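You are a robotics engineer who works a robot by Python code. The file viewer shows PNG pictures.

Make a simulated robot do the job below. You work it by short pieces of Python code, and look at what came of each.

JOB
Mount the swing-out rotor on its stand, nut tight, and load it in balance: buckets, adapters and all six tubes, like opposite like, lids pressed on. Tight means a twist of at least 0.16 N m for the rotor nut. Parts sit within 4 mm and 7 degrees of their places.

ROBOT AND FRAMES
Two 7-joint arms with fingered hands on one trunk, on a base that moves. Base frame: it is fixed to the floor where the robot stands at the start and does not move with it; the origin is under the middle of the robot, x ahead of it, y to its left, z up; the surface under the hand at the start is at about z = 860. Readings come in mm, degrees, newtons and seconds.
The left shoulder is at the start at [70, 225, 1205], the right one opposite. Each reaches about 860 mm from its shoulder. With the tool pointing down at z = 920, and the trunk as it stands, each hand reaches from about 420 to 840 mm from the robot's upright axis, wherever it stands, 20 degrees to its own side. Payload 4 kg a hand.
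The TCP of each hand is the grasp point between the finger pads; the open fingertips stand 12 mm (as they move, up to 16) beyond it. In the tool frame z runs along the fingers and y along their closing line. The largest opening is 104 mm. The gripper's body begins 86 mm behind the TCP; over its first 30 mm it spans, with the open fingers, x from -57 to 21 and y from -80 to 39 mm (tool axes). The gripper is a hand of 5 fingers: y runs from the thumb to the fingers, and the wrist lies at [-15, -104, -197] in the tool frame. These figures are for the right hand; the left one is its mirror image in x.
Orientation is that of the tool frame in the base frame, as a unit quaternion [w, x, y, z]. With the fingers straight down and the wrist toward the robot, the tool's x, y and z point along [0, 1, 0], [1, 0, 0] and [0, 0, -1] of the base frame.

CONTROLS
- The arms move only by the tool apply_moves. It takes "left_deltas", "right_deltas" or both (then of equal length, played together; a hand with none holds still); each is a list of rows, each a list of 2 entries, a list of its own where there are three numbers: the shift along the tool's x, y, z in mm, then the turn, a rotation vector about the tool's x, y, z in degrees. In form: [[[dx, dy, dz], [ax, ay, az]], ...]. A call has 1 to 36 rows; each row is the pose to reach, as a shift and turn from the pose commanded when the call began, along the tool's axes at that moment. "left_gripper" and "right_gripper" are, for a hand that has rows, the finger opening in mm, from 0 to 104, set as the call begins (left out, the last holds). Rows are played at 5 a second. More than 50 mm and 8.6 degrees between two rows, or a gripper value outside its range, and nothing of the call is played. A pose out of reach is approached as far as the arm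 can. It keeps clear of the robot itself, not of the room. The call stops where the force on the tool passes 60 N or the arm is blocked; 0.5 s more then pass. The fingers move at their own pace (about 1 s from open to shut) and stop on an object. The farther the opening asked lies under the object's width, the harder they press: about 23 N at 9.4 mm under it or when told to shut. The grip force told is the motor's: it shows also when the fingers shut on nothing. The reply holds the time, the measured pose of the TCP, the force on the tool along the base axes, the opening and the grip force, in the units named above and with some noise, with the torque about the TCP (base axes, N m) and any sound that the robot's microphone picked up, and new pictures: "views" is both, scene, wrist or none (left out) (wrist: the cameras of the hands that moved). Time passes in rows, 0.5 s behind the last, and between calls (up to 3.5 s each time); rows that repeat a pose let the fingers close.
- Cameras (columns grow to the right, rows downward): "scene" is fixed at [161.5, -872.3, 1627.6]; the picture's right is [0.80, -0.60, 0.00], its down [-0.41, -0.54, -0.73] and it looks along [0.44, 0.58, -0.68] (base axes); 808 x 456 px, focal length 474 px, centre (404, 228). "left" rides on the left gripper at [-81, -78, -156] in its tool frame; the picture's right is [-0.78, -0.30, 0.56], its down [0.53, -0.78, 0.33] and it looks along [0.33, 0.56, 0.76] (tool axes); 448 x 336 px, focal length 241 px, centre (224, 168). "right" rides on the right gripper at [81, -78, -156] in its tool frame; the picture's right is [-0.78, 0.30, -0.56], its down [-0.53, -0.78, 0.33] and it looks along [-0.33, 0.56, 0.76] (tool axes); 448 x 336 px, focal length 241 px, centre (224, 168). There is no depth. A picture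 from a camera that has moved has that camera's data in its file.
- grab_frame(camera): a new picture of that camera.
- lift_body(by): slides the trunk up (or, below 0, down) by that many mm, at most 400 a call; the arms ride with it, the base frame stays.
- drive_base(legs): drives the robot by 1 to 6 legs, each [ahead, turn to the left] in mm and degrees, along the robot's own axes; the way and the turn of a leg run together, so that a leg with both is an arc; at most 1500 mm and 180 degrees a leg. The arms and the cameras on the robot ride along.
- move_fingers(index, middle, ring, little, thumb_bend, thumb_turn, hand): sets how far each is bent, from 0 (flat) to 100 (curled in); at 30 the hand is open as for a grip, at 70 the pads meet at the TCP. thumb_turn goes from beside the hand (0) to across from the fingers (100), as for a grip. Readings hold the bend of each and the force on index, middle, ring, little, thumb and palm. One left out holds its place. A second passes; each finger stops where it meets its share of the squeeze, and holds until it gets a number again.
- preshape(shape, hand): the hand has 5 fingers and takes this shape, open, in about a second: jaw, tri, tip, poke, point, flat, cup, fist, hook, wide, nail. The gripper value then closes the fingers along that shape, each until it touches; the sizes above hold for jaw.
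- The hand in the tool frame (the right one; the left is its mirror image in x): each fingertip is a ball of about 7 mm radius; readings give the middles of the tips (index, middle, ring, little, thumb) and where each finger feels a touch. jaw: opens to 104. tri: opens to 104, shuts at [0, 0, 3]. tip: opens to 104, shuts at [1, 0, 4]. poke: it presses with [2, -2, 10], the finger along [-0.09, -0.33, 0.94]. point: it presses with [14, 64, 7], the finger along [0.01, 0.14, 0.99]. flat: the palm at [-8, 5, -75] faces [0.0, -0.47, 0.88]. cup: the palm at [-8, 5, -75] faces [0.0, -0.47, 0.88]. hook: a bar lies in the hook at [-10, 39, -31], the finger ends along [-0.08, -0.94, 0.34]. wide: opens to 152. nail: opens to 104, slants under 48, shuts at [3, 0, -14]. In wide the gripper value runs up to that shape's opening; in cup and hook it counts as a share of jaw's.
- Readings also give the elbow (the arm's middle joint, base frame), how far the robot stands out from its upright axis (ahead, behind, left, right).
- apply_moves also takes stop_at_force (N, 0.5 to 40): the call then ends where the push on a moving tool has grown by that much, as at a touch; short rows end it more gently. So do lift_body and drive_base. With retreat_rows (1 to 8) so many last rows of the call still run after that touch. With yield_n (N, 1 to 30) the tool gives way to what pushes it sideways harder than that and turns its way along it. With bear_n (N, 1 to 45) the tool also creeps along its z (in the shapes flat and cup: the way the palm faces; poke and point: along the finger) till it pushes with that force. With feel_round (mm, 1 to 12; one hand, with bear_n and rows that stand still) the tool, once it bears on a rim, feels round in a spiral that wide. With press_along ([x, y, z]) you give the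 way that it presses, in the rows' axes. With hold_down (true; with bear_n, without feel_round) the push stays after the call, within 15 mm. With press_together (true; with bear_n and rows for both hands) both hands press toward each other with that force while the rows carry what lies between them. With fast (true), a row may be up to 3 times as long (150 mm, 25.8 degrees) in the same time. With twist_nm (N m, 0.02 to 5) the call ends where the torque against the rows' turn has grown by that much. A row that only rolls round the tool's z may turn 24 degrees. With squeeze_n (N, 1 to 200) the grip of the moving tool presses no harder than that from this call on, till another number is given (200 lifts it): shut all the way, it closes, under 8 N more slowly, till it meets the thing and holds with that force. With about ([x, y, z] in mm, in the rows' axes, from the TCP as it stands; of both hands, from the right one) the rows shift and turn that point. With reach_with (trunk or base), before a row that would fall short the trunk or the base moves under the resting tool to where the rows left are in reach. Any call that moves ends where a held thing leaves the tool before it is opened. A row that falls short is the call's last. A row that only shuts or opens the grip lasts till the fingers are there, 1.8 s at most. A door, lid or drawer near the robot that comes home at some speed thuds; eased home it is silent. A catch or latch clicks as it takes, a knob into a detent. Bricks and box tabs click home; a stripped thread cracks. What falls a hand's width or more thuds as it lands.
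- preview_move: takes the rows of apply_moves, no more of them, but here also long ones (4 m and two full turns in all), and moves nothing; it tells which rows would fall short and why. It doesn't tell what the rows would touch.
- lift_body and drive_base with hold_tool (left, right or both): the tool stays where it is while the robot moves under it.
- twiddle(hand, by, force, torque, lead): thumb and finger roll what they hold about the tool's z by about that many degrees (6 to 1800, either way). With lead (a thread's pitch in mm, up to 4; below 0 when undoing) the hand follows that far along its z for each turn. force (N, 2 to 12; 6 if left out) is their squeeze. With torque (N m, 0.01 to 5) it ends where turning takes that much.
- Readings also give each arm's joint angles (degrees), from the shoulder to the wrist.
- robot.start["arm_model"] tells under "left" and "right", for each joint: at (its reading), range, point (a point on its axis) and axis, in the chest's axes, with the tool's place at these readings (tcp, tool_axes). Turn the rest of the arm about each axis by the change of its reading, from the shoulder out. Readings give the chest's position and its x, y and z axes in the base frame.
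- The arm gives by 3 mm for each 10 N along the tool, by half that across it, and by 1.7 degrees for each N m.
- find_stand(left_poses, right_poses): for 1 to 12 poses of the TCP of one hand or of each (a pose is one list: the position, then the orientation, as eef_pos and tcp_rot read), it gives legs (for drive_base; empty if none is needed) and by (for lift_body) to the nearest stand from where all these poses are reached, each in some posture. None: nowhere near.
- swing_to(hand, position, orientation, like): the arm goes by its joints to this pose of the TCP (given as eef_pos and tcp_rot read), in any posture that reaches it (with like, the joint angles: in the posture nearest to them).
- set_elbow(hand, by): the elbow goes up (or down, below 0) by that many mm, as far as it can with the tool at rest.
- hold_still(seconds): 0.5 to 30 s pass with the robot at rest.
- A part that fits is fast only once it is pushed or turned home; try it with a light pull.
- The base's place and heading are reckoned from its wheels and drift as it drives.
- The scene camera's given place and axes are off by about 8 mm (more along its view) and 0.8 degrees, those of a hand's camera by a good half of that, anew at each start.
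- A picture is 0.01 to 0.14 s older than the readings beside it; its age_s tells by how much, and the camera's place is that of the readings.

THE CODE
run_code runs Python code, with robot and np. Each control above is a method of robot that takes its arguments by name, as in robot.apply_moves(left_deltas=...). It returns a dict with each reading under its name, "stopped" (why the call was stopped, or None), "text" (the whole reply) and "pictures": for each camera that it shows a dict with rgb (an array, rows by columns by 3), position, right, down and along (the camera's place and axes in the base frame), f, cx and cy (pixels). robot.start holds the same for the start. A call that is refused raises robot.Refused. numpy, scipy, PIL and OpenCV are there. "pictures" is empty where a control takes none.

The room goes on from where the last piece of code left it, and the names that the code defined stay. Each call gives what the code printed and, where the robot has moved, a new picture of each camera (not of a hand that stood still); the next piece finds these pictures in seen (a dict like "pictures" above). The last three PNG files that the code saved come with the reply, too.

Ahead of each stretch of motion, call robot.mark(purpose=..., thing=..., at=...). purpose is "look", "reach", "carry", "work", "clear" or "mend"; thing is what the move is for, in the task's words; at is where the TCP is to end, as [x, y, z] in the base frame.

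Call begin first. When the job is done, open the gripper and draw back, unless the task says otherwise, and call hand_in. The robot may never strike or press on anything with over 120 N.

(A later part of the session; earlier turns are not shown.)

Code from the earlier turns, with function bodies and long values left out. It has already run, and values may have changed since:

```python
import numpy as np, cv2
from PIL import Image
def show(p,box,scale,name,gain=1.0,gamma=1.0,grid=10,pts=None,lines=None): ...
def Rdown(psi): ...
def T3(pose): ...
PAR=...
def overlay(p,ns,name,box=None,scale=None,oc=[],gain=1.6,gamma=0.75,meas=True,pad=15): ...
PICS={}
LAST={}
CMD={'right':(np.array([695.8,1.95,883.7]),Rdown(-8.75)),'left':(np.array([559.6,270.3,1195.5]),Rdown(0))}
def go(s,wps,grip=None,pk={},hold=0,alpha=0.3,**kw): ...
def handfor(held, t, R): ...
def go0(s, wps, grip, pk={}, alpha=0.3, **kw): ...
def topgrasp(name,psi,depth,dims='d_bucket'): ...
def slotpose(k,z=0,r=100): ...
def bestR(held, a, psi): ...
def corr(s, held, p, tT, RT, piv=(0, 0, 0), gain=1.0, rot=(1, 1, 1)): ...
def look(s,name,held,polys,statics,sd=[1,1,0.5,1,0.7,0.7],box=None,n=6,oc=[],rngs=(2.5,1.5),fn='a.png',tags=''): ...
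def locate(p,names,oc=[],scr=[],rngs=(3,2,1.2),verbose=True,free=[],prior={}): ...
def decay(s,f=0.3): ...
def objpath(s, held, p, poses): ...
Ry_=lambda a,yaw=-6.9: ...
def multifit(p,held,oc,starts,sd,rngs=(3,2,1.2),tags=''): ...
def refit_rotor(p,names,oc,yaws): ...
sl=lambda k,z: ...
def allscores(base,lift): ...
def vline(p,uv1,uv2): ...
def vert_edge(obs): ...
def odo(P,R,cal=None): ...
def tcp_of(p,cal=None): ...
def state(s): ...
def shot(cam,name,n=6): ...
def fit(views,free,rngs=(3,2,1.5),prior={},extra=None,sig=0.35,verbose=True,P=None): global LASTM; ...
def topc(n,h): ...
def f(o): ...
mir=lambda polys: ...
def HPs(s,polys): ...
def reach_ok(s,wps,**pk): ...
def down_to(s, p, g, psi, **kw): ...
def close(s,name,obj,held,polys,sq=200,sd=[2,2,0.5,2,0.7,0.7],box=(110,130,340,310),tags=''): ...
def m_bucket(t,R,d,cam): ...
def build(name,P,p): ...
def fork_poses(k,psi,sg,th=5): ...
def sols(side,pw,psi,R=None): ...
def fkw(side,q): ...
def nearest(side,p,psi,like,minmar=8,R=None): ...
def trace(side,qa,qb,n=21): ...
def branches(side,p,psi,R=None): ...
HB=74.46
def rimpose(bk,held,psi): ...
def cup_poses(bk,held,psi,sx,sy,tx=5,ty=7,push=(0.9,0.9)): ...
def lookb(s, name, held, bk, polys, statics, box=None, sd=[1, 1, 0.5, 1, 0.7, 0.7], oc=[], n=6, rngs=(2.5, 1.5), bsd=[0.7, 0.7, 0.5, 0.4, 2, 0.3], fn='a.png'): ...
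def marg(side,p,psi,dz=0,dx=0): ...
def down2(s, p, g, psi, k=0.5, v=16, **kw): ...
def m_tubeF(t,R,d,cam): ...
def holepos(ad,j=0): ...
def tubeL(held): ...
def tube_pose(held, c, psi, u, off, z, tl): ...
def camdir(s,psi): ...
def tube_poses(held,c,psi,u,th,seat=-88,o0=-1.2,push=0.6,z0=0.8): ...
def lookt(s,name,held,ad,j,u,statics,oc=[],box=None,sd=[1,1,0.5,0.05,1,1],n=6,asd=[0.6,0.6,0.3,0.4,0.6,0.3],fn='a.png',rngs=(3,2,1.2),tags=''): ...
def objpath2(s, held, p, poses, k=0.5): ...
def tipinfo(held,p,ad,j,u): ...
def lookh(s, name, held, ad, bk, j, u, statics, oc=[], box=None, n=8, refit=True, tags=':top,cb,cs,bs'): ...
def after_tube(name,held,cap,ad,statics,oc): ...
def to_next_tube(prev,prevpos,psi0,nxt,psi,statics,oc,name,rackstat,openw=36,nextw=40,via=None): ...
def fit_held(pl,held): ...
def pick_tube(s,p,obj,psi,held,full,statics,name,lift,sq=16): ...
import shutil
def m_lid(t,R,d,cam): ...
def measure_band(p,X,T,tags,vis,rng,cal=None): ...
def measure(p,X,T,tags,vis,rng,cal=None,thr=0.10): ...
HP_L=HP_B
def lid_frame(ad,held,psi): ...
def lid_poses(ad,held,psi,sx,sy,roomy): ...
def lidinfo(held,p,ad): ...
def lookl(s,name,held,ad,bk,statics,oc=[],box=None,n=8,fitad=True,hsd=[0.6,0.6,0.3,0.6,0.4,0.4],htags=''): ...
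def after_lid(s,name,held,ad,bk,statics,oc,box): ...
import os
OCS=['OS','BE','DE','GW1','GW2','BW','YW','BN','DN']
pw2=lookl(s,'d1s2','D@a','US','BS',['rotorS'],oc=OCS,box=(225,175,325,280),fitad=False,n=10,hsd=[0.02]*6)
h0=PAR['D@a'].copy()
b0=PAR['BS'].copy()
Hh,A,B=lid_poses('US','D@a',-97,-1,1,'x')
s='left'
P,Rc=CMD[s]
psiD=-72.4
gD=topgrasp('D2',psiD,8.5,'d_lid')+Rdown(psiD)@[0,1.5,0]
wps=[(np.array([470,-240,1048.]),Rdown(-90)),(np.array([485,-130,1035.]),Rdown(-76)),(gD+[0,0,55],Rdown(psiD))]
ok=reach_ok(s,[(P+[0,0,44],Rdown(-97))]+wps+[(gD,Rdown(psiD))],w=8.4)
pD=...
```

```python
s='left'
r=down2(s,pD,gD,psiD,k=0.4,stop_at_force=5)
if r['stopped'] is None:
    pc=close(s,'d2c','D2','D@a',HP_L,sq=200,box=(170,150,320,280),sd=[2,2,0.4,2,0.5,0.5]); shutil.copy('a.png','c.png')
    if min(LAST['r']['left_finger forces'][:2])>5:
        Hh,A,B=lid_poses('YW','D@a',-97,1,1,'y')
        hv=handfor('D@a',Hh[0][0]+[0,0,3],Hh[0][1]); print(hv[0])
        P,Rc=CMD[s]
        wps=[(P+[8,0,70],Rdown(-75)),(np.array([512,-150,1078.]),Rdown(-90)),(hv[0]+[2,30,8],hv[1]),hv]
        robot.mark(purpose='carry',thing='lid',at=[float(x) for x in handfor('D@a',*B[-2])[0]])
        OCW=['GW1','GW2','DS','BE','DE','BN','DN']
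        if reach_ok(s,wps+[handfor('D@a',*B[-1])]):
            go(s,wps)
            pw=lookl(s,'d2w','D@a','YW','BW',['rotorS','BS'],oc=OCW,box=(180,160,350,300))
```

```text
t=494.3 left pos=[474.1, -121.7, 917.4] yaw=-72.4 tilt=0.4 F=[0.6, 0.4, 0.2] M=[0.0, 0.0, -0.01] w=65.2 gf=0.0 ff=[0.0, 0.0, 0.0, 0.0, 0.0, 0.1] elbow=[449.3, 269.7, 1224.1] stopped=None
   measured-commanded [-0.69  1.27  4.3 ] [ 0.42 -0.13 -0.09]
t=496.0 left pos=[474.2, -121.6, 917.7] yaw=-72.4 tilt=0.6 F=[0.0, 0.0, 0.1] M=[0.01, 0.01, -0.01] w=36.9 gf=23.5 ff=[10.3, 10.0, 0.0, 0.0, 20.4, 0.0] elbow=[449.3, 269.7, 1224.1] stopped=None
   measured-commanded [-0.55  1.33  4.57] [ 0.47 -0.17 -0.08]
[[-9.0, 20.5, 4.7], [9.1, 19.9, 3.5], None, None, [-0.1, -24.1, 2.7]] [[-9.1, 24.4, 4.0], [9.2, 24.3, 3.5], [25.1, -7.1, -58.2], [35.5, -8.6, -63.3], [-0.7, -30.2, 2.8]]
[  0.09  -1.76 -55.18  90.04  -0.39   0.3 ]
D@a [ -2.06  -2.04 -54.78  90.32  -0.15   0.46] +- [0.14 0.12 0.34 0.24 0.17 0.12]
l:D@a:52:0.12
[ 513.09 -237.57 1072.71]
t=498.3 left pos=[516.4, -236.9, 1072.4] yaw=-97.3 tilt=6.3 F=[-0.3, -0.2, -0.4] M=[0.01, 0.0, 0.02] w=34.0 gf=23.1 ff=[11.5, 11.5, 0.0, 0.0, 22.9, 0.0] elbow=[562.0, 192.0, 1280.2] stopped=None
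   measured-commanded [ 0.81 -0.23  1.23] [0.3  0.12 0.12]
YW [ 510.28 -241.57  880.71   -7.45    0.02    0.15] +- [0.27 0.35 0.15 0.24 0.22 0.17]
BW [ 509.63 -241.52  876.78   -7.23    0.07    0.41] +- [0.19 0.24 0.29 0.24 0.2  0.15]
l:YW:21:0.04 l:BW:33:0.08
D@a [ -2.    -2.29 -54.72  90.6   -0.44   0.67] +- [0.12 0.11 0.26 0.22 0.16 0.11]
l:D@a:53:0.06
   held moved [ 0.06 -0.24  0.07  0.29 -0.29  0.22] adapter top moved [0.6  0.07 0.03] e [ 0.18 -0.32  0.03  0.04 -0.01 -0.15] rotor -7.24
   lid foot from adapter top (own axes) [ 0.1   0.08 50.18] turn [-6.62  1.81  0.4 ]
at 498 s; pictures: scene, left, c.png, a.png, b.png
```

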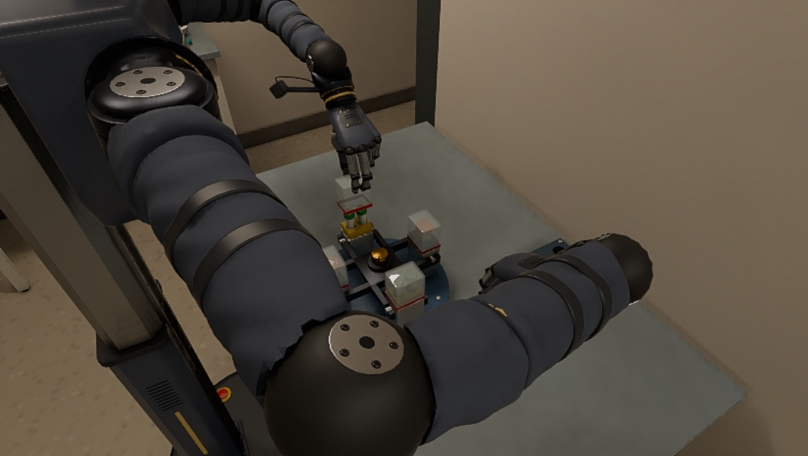

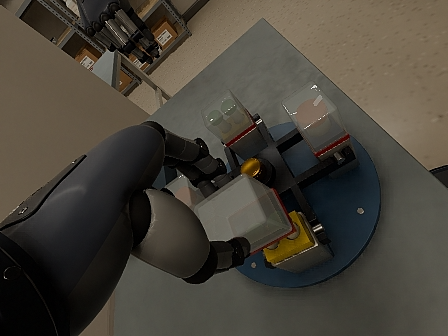

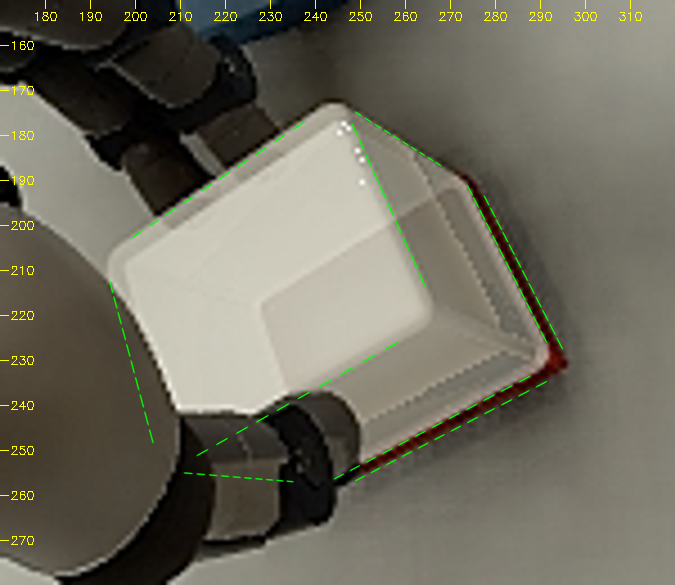

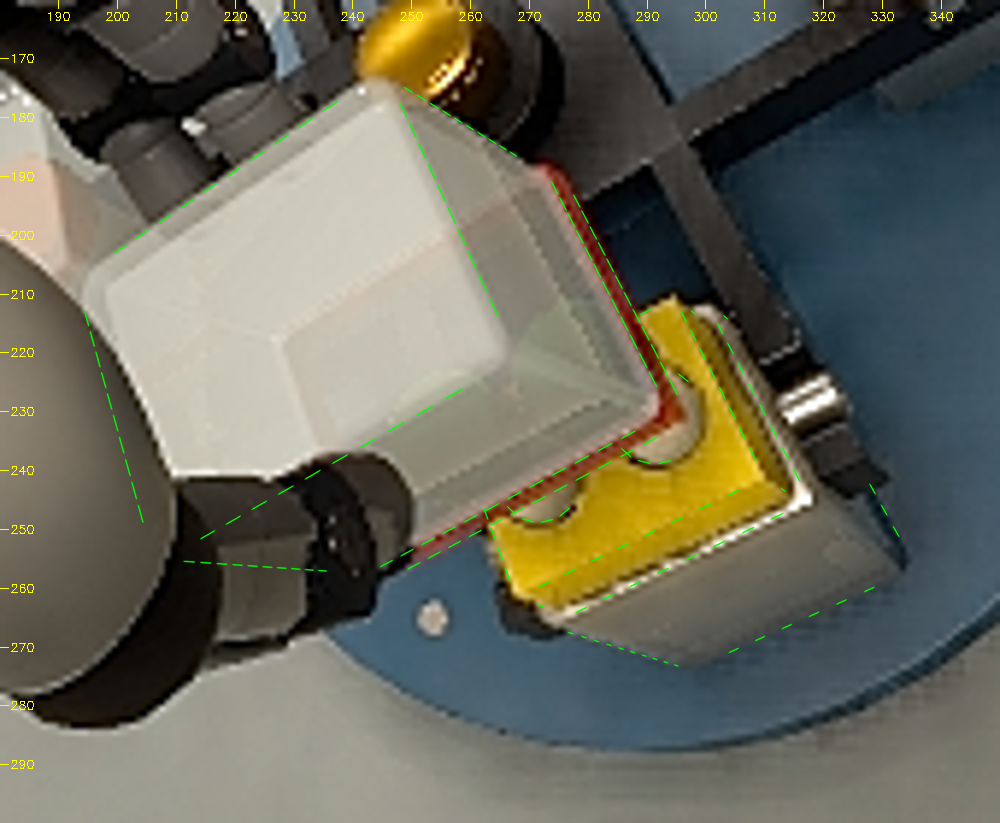

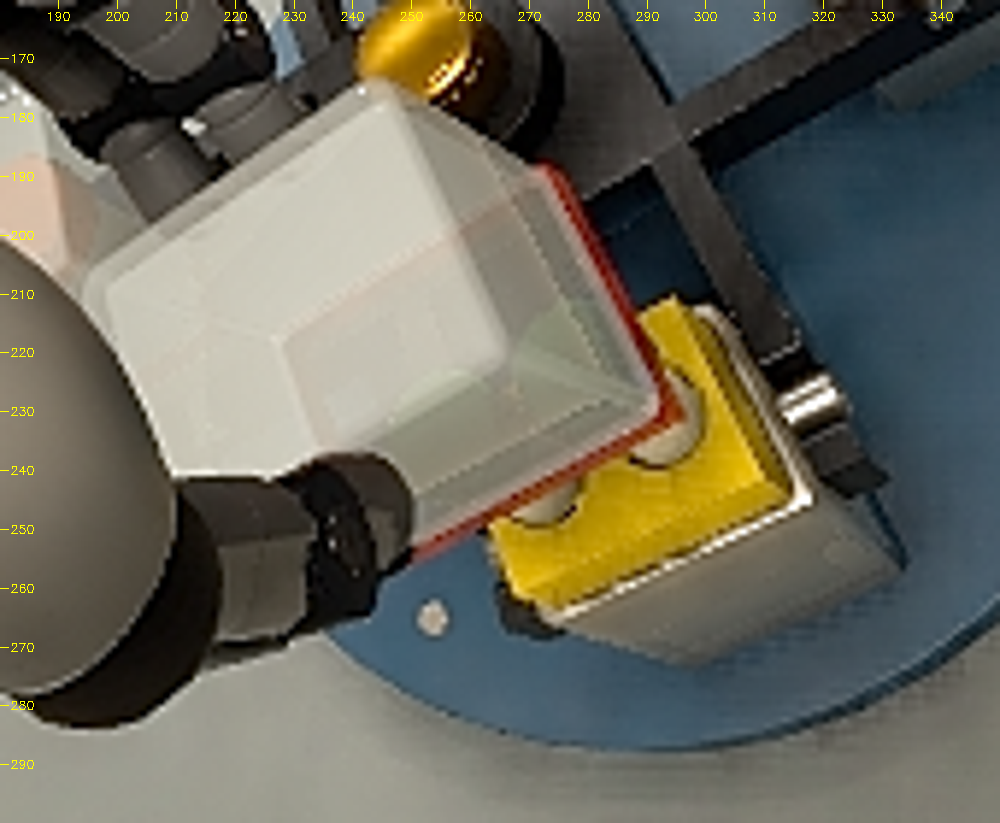

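```python
s='left'
Hh,A,B=lid_poses('YW','D@a',-97,1,1,'y')
c,R=lid_frame('YW','D@a',-97)
r=go(s,objpath2(s,'D@a',pw,[(A[0][0]+R@[0.3,0,0]+[0,0,4],A[0][1]),A[1]],k=0.7),pk=dict(v=4.5,w=2,blend=2),alpha=0,stop_at_force=2.5)
pw2=lookl(s,'d2w2','D@a','YW','BW',['rotorS','BS'],oc=OCW,box=(225,175,325,280),fitad=False,n=10,hsd=[0.6,0.6,0.2,0.6,0.5,0.5])
```

```text
t=501.2 left pos=[515.3, -236.5, 1026.3] yaw=-97.9 tilt=6.0 F=[0.2, -0.1, 0.4] M=[-0.01, 0.0, 0.05] w=34.0 gf=22.9 ff=[11.4, 11.5, 0.1, 0.1, 22.9, 0.0] elbow=[554.6, 192.0, 1263.4] stopped=None
   measured-commanded [-0.1  -0.44  1.3 ] [ 0.38 -0.09  0.13]
D@a [ -2.09  -2.44 -54.65  90.55  -0.42   0.79] +- [0.11 0.11 0.19 0.22 0.15 0.11]
l:D@a:53:0.07
   held moved [-0.1  -0.15  0.07 -0.05  0.02  0.12] adapter top moved [0. 0. 0.] e [-0.08  0.74  0.84  0.01 -0.04 -0.16] rotor -7.06
   lid foot from adapter top (own axes) [-0.75  2.36  5.08] turn [-6.39  1.28 -0.06]
at 501 s; pictures: scene, left, a.png, b.png
```

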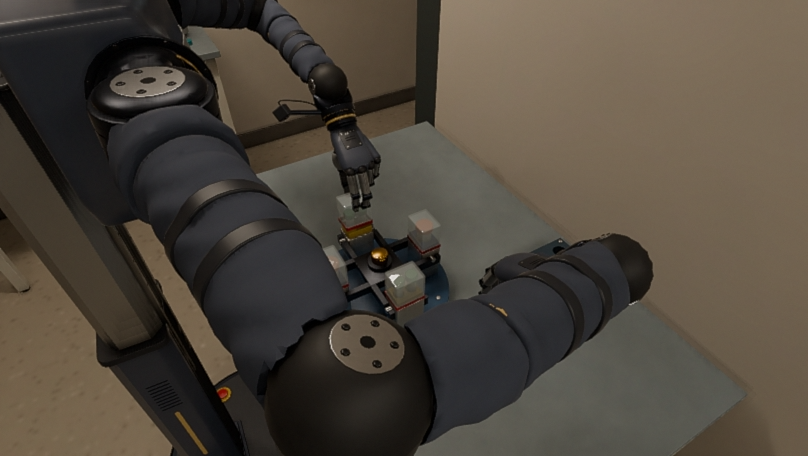

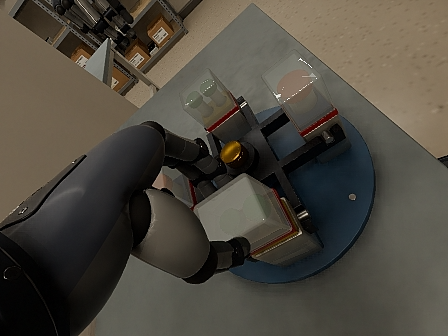

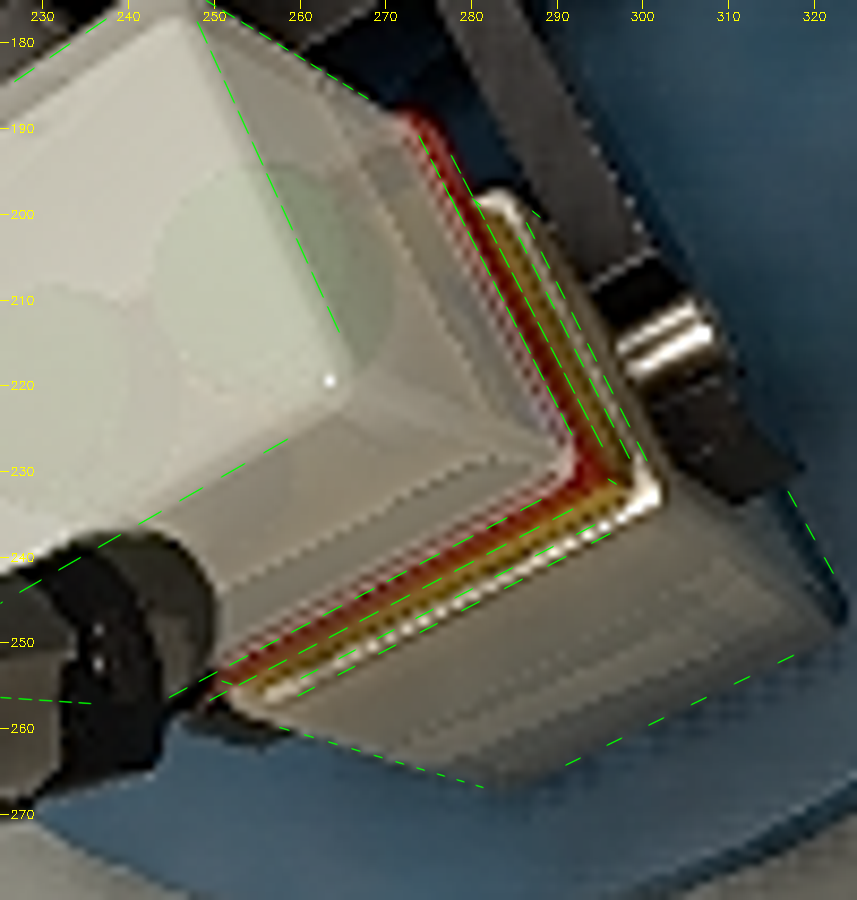

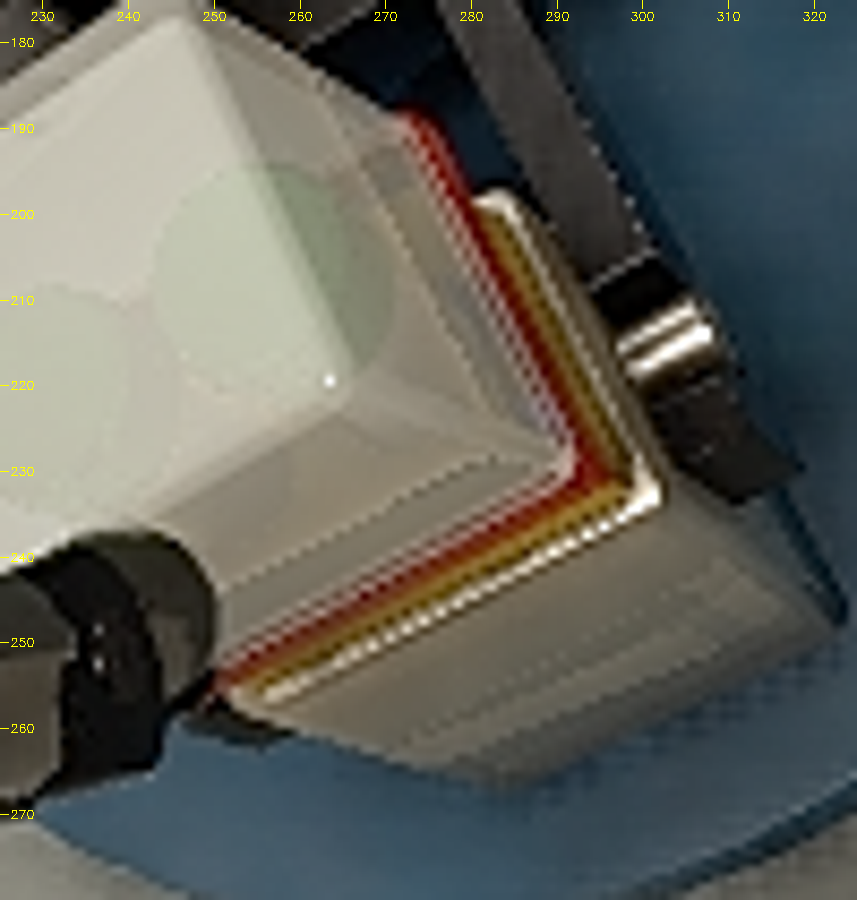

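```python
s='left'
PAR['YW'][0]-=0.25
Hh,A,B=lid_poses('YW','D@a',-97,1,1,'y')
r=go(s,objpath(s,'D@a',pw2,B),pk=dict(v=3,w=1.3,blend=0.4),alpha=0,stop_at_force=3.5)
pw3=after_lid(s,'d2w3','D@a','YW','BW',['rotorS','BS'],OCW,(190,160,320,280))
```

```text
t=504.1 left pos=[512.9, -244.2, 1007.9] yaw=-97.8 tilt=0.7 F=[-0.7, -0.2, 0.2] M=[0.02, -0.02, 0.0] w=34.0 gf=22.9 ff=[11.0, 12.4, 0.1, 0.0, 23.4, 0.1] elbow=[566.4, 165.4, 1252.4] stopped=stopped in row 12 (left hand): the force on the tool changed by as much as was asked; the commanded pose now lies on the row's line, as far along as the tool got
   > heard: snap
   > stopped in row 12 (left hand): the force on the tool changed by as much as was asked; the commanded pose now lies on the row's line, as far along as the tool got
   lid foot from adapter top (own axes) [ -0.37  -0.16 -14.92] turn [ 0.05  0.09 -0.07]
[ 498.8  -341.3   922.9    -7.25    0.      0.  ]
at 504 s; pictures: scene, left, a.png
```

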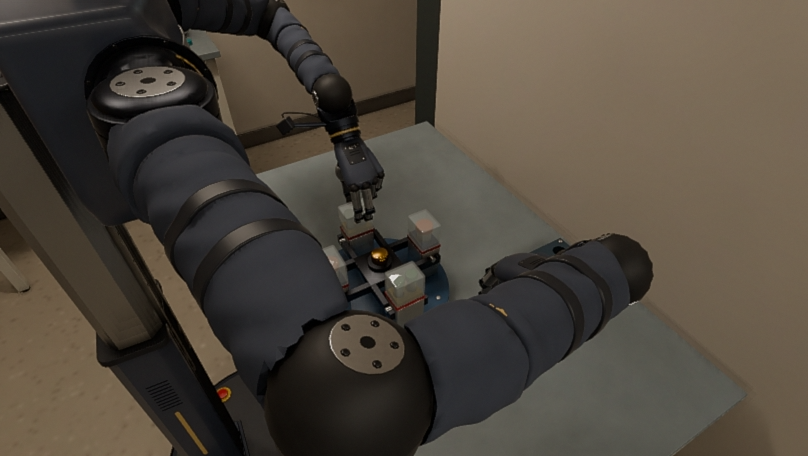

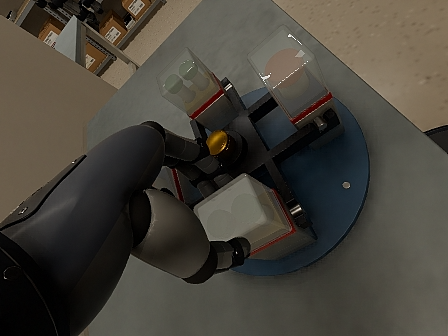

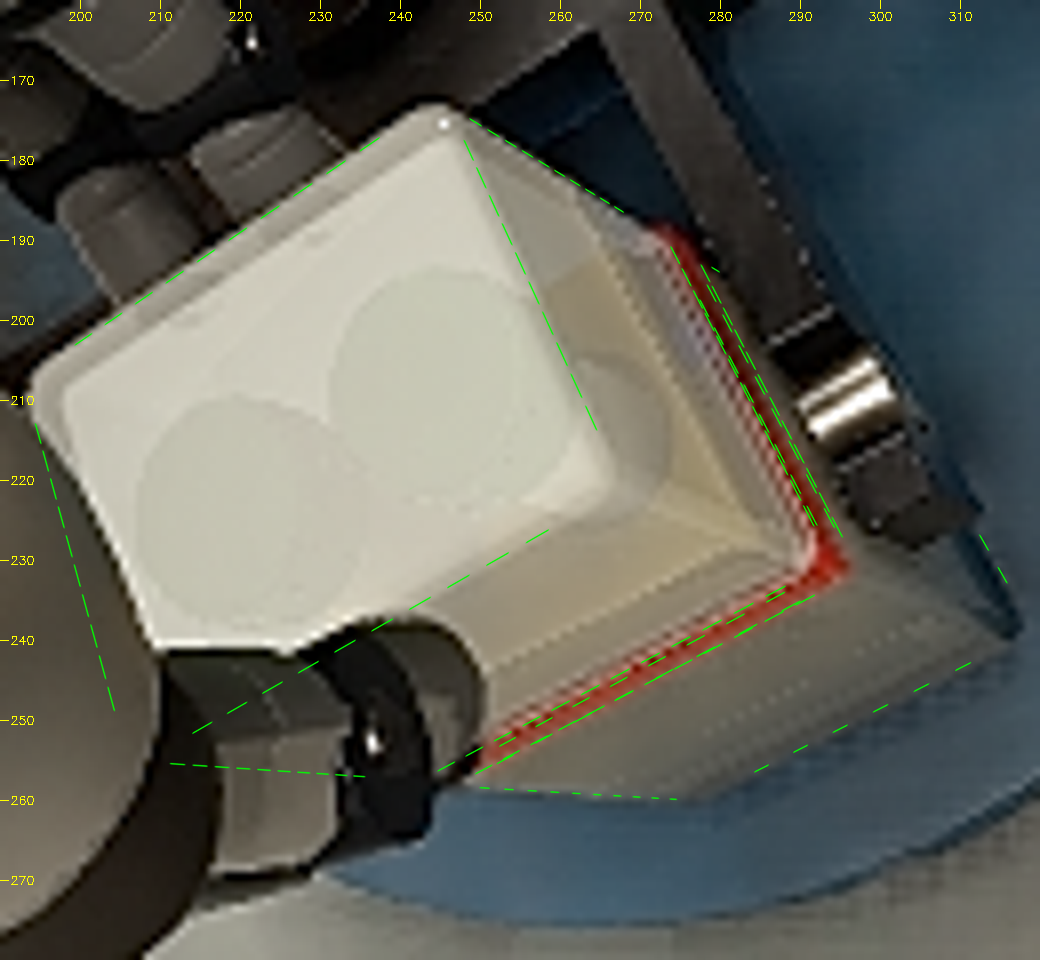

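```python
s='left'
P,Rc=CMD[s]
park=np.array([545,-95,1095.])
robot.mark(purpose='clear',thing='lid',at=[float(x) for x in park])
wps=[(P+[0,0,55],Rdown(-97)),(park,Rdown(-95))]
if reach_ok(s,wps):
    go0(s,wps,66,alpha=0)
    PAR['DW']=np.array([510.1,-241.6,952.,-7.3,0,0])
    pf=shot('left','finL',12); pf['polys']=HPs('left',HP_L)
    pr_=shot('right','finR',12); pr_['polys']=HPs('right',HP_L)
    psn=shot('scene','finS',8)
    show(pf,(120,0,380,220),4.2,'a.png',gain=1.8,gamma=0.75)
    show(pr_,(95,0,290,160),5.5,'b.png',gain=1.6,gamma=0.75)
    show(psn,(295,185,465,350),6,'c.png',gain=1.5,gamma=0.75)
```

```text
t=507.0 left pos=[547.7, -92.9, 1095.8] yaw=-95.3 tilt=0.1 F=[-0.4, 0.6, -0.5] M=[0.0, 0.0, -0.01] w=65.5 gf=0.1 ff=[0.0, 0.0, 0.1, 0.1, 0.0, 0.0] elbow=[472.1, 303.3, 1335.9] stopped=None
   measured-commanded [0.54 1.42 1.36] [-0.13 -0.16 -0.27]
at 507 s; pictures: scene, left, a.png, b.png, c.png
```

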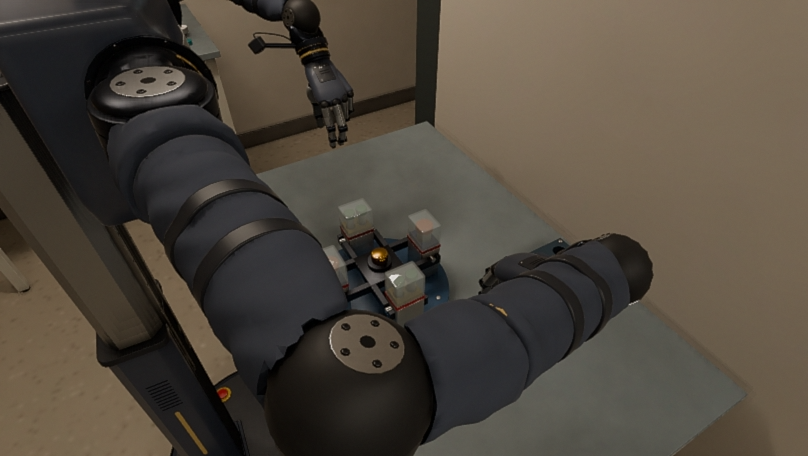

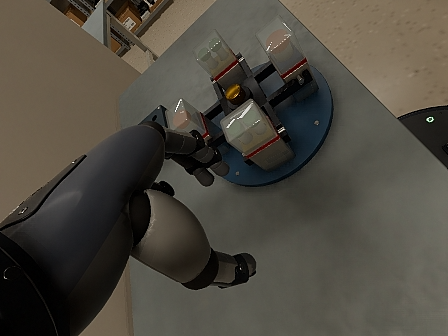

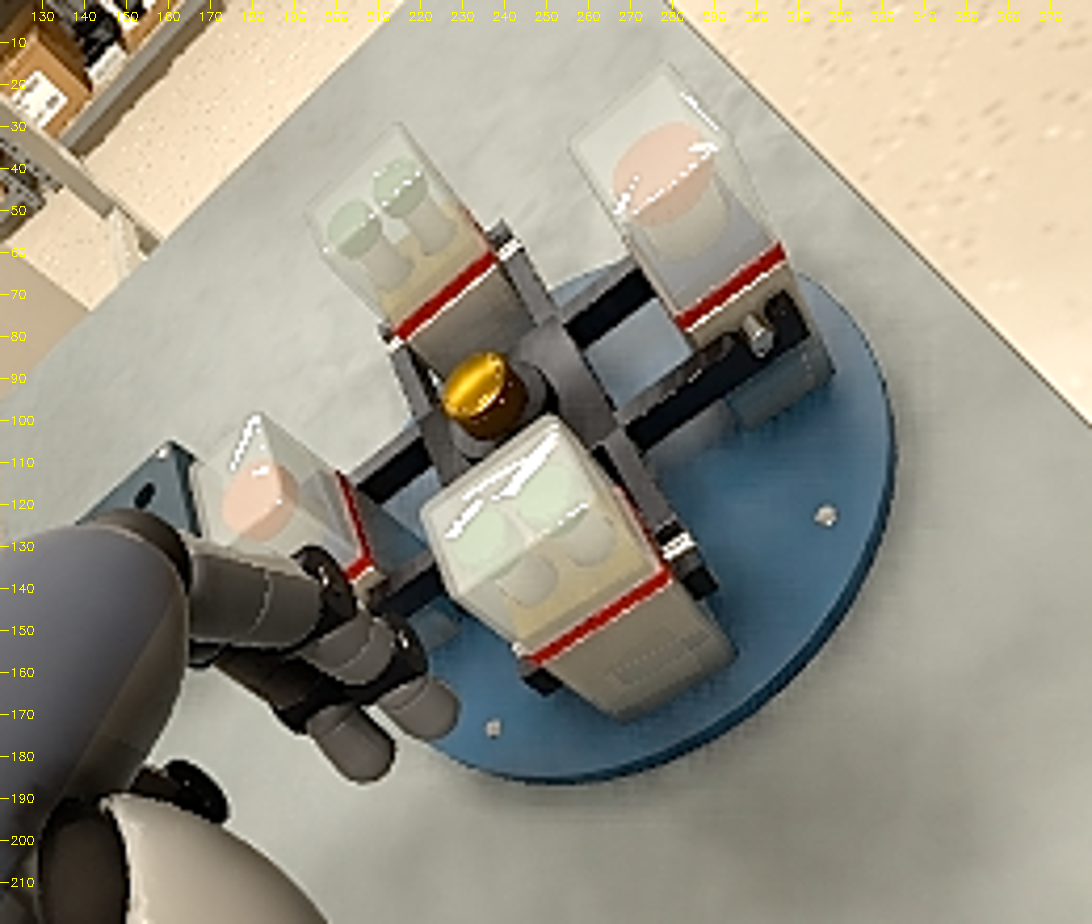

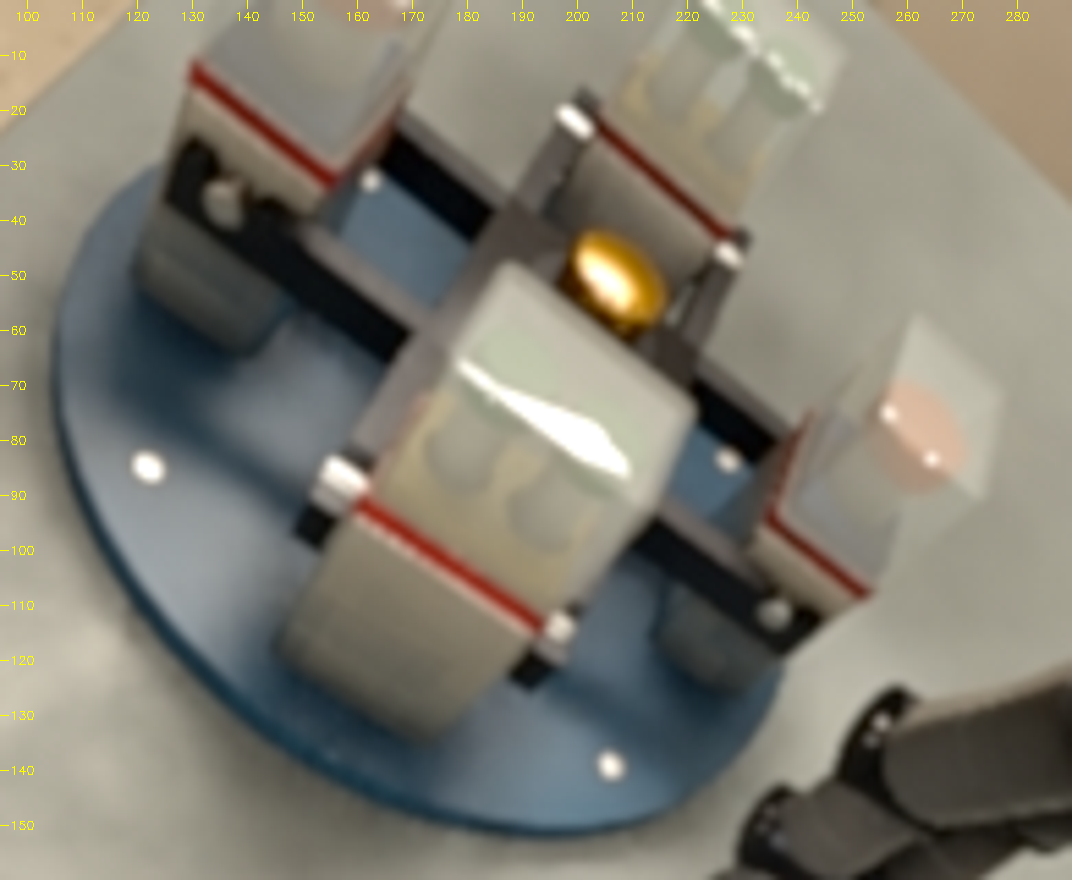

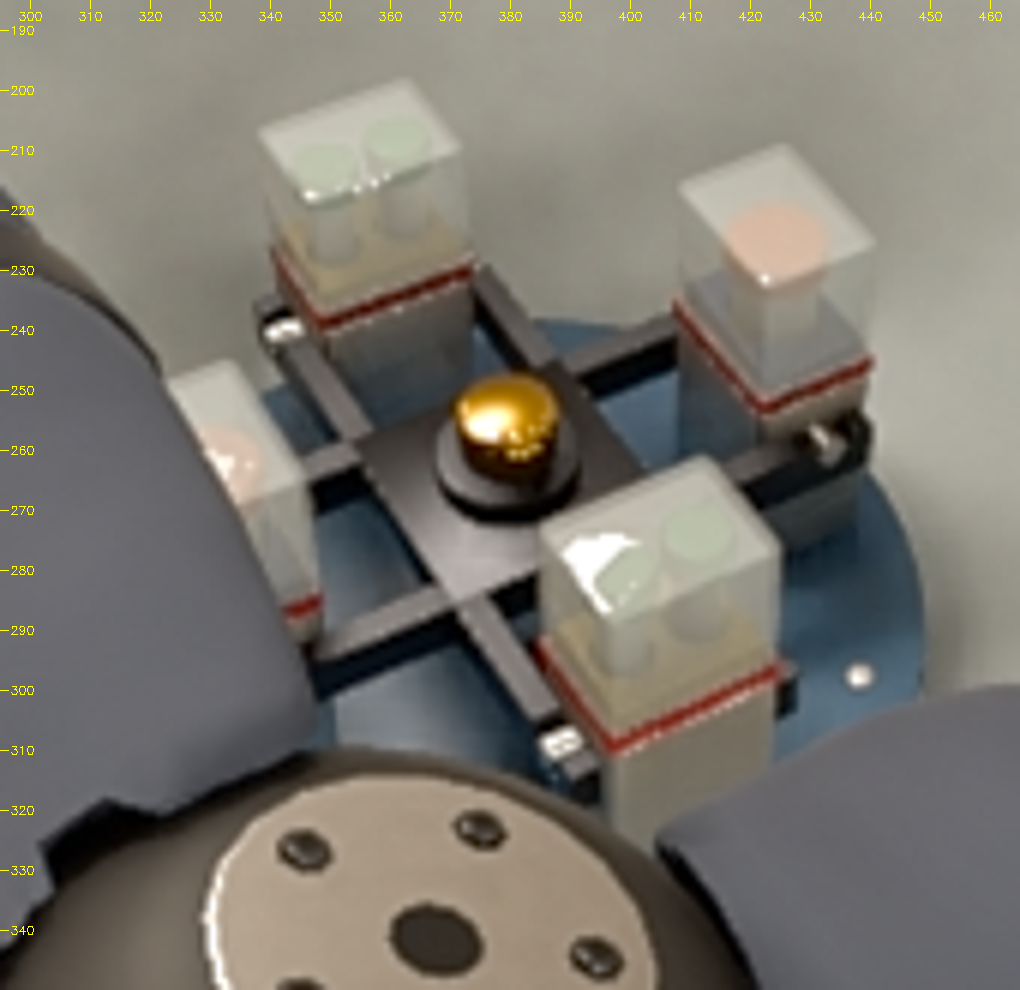

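```python
ALL=['BN','BS','BE','BW','DN','DS','DE','DW']
locate(pf,['rotorS','stand'],oc=ALL,verbose=False); locate(pr_,['rotorS','stand'],oc=ALL,verbose=False)
names=['DN','DS','DE','DW']
fit([(pf,names+['BS','BW','BE'],['rotorS']),(pr_,names+['BN','BS','BE','BW'],['rotorS']),(psn,['DN','DE','DW','BN','BW'],['rotorS'])],ALL,prior={k:(None,np.array([1.5,1.5,1.5,1.5,2,1.5])) for k in ALL},rngs=(2,1.5,1.2),verbose=False)
for k in 'NWSE':
    t,a=slotpose(k); b=PAR['B'+k]; d=PAR['D'+k]; rim=T3(b)[0]+T3(b)[1]@[0,0,HB]
    print(k,'bucket off slot',(T3(b)[0]+T3(b)[1]@[0,0,60])[:2]-t[:2],'z',b[2].round(1),'tilt',b[4:].round(1),'| lid from rim',(d[:3]-rim).round(1),'tilt',d[4:].round(1),'yaw diff',round((d[3]-b[3]+90)%180-90,1))
print('rotor',PAR['rotorS'])
# the nut in the fixed camera: just after tightening against now
sc=[k for k in PICS if PICS[k]['cam']=='scene']; print(sc)
ims=[]
for k in (sc[-5],sc[-3],'finS'):
    show(PICS[k],(362,240,398,276),10,'t.png',gain=1.5,gamma=0.75); ims.append(np.array(Image.open('t.png')))
os.remove('t.png'); Image.fromarray(np.concatenate(ims,1)).save('b.png')
overlay(pf,ALL+['rotorS'],'a.png',box=(160,5,340,190),scale=5.5)
```

```text
N bucket off slot [-0.86 -0.44] z 878.5 tilt [-0.8 -1.4] | lid from rim [ 0.9  1.9 -0.8] tilt [ 0.5 -0.6] yaw diff 1.8
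W bucket off slot [-0.8   0.81] z 876.5 tilt [0.9 1.3] | lid from rim [-1.2 -0.6  1.6] tilt [-0.4  1.1] yaw diff -1.2
S bucket off slot [-0.21  0.28] z 877.0 tilt [-0.6 -1.1] | lid from rim [ 0.9 -1.   1.3] tilt [-1.1  0.1] yaw diff -1.7
E bucket off slot [-1.61 -1.49] z 877.1 tilt [-1.8  0.6] | lid from rim [-0.4  0.8  1.5] tilt [-0.1  1.1] yaw diff 0.4
rotor [ 498.8  -341.3   922.9    -6.95    0.      0.  ]
['S0', 'S1', 'S2', 'S5', 'S6', 'S16', 'S17', 'S18', 'S27', 'S34', 'S35', 'S41', 'S45', 'S50', 'sc_o1', 'sc_g1', 'finS']
at 507 s; pictures: b.png, a.png
```

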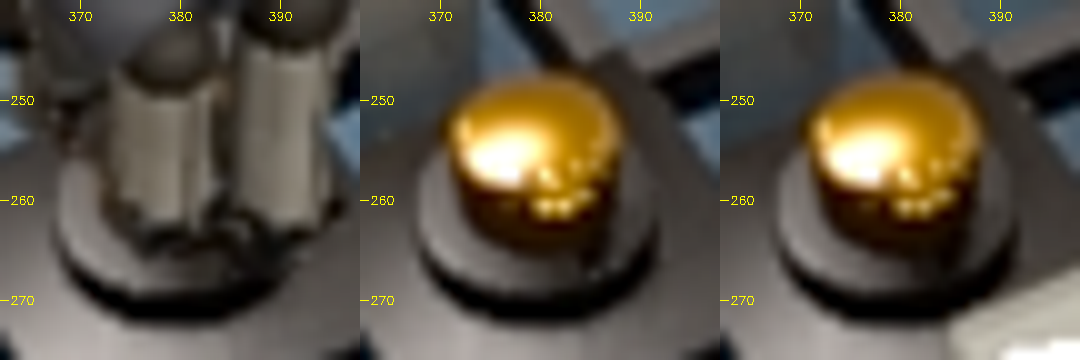

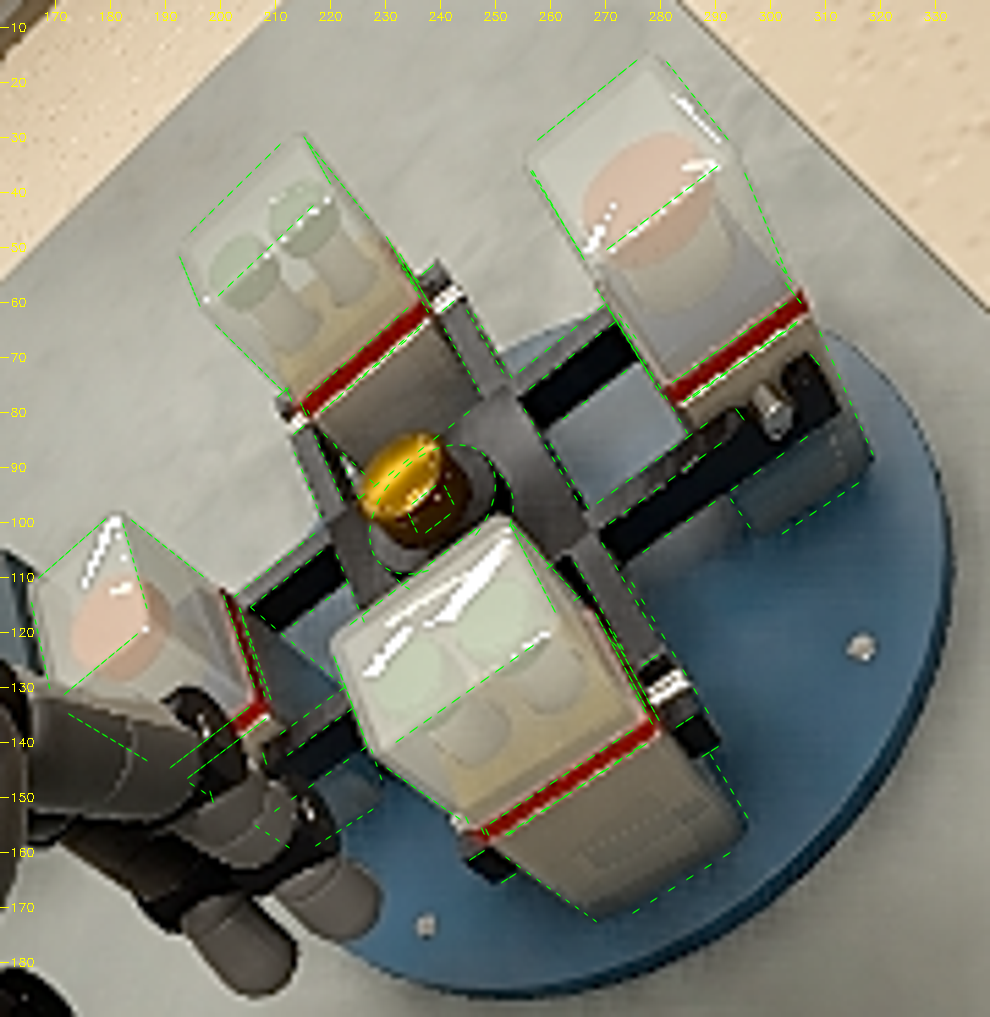

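```python
from PIL import Image
r = robot.grab_frame(camera="scene")
p = r["pictures"]["scene"]["rgb"]
im = Image.fromarray(np.asarray(p).astype(np.uint8))
im.resize((1616,912), Image.LANCZOS).save("final_scene.png")
print(r["text"][:1500])
```

```text
taken
at 507 s; pictures: final_scene.png
```

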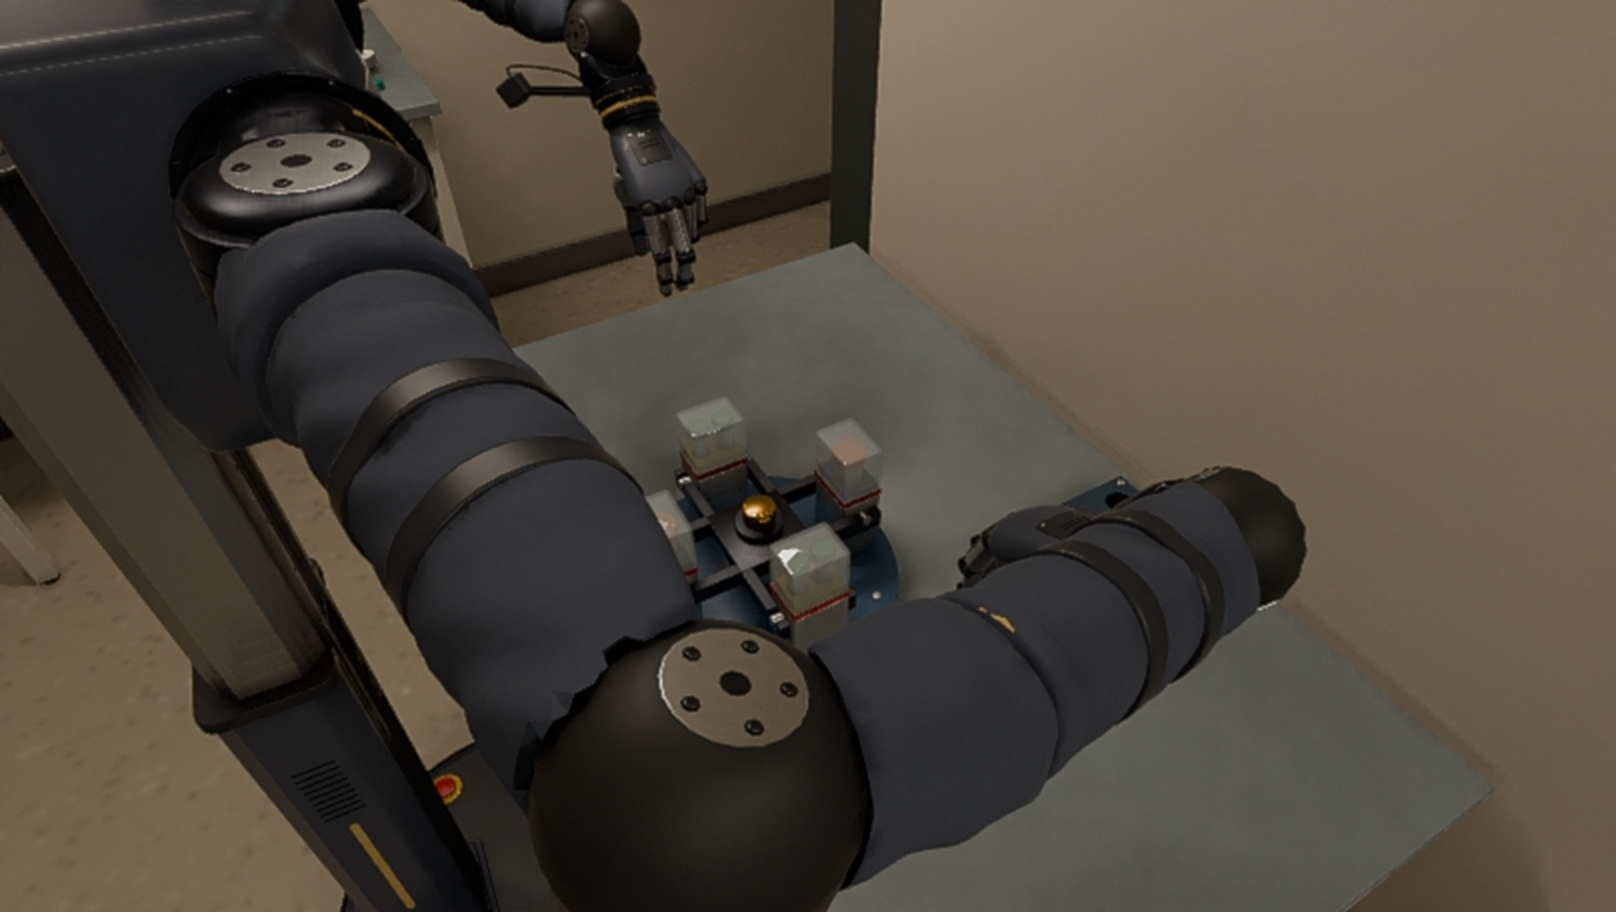

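Request:
hand_in()

```text
Handed in.
```

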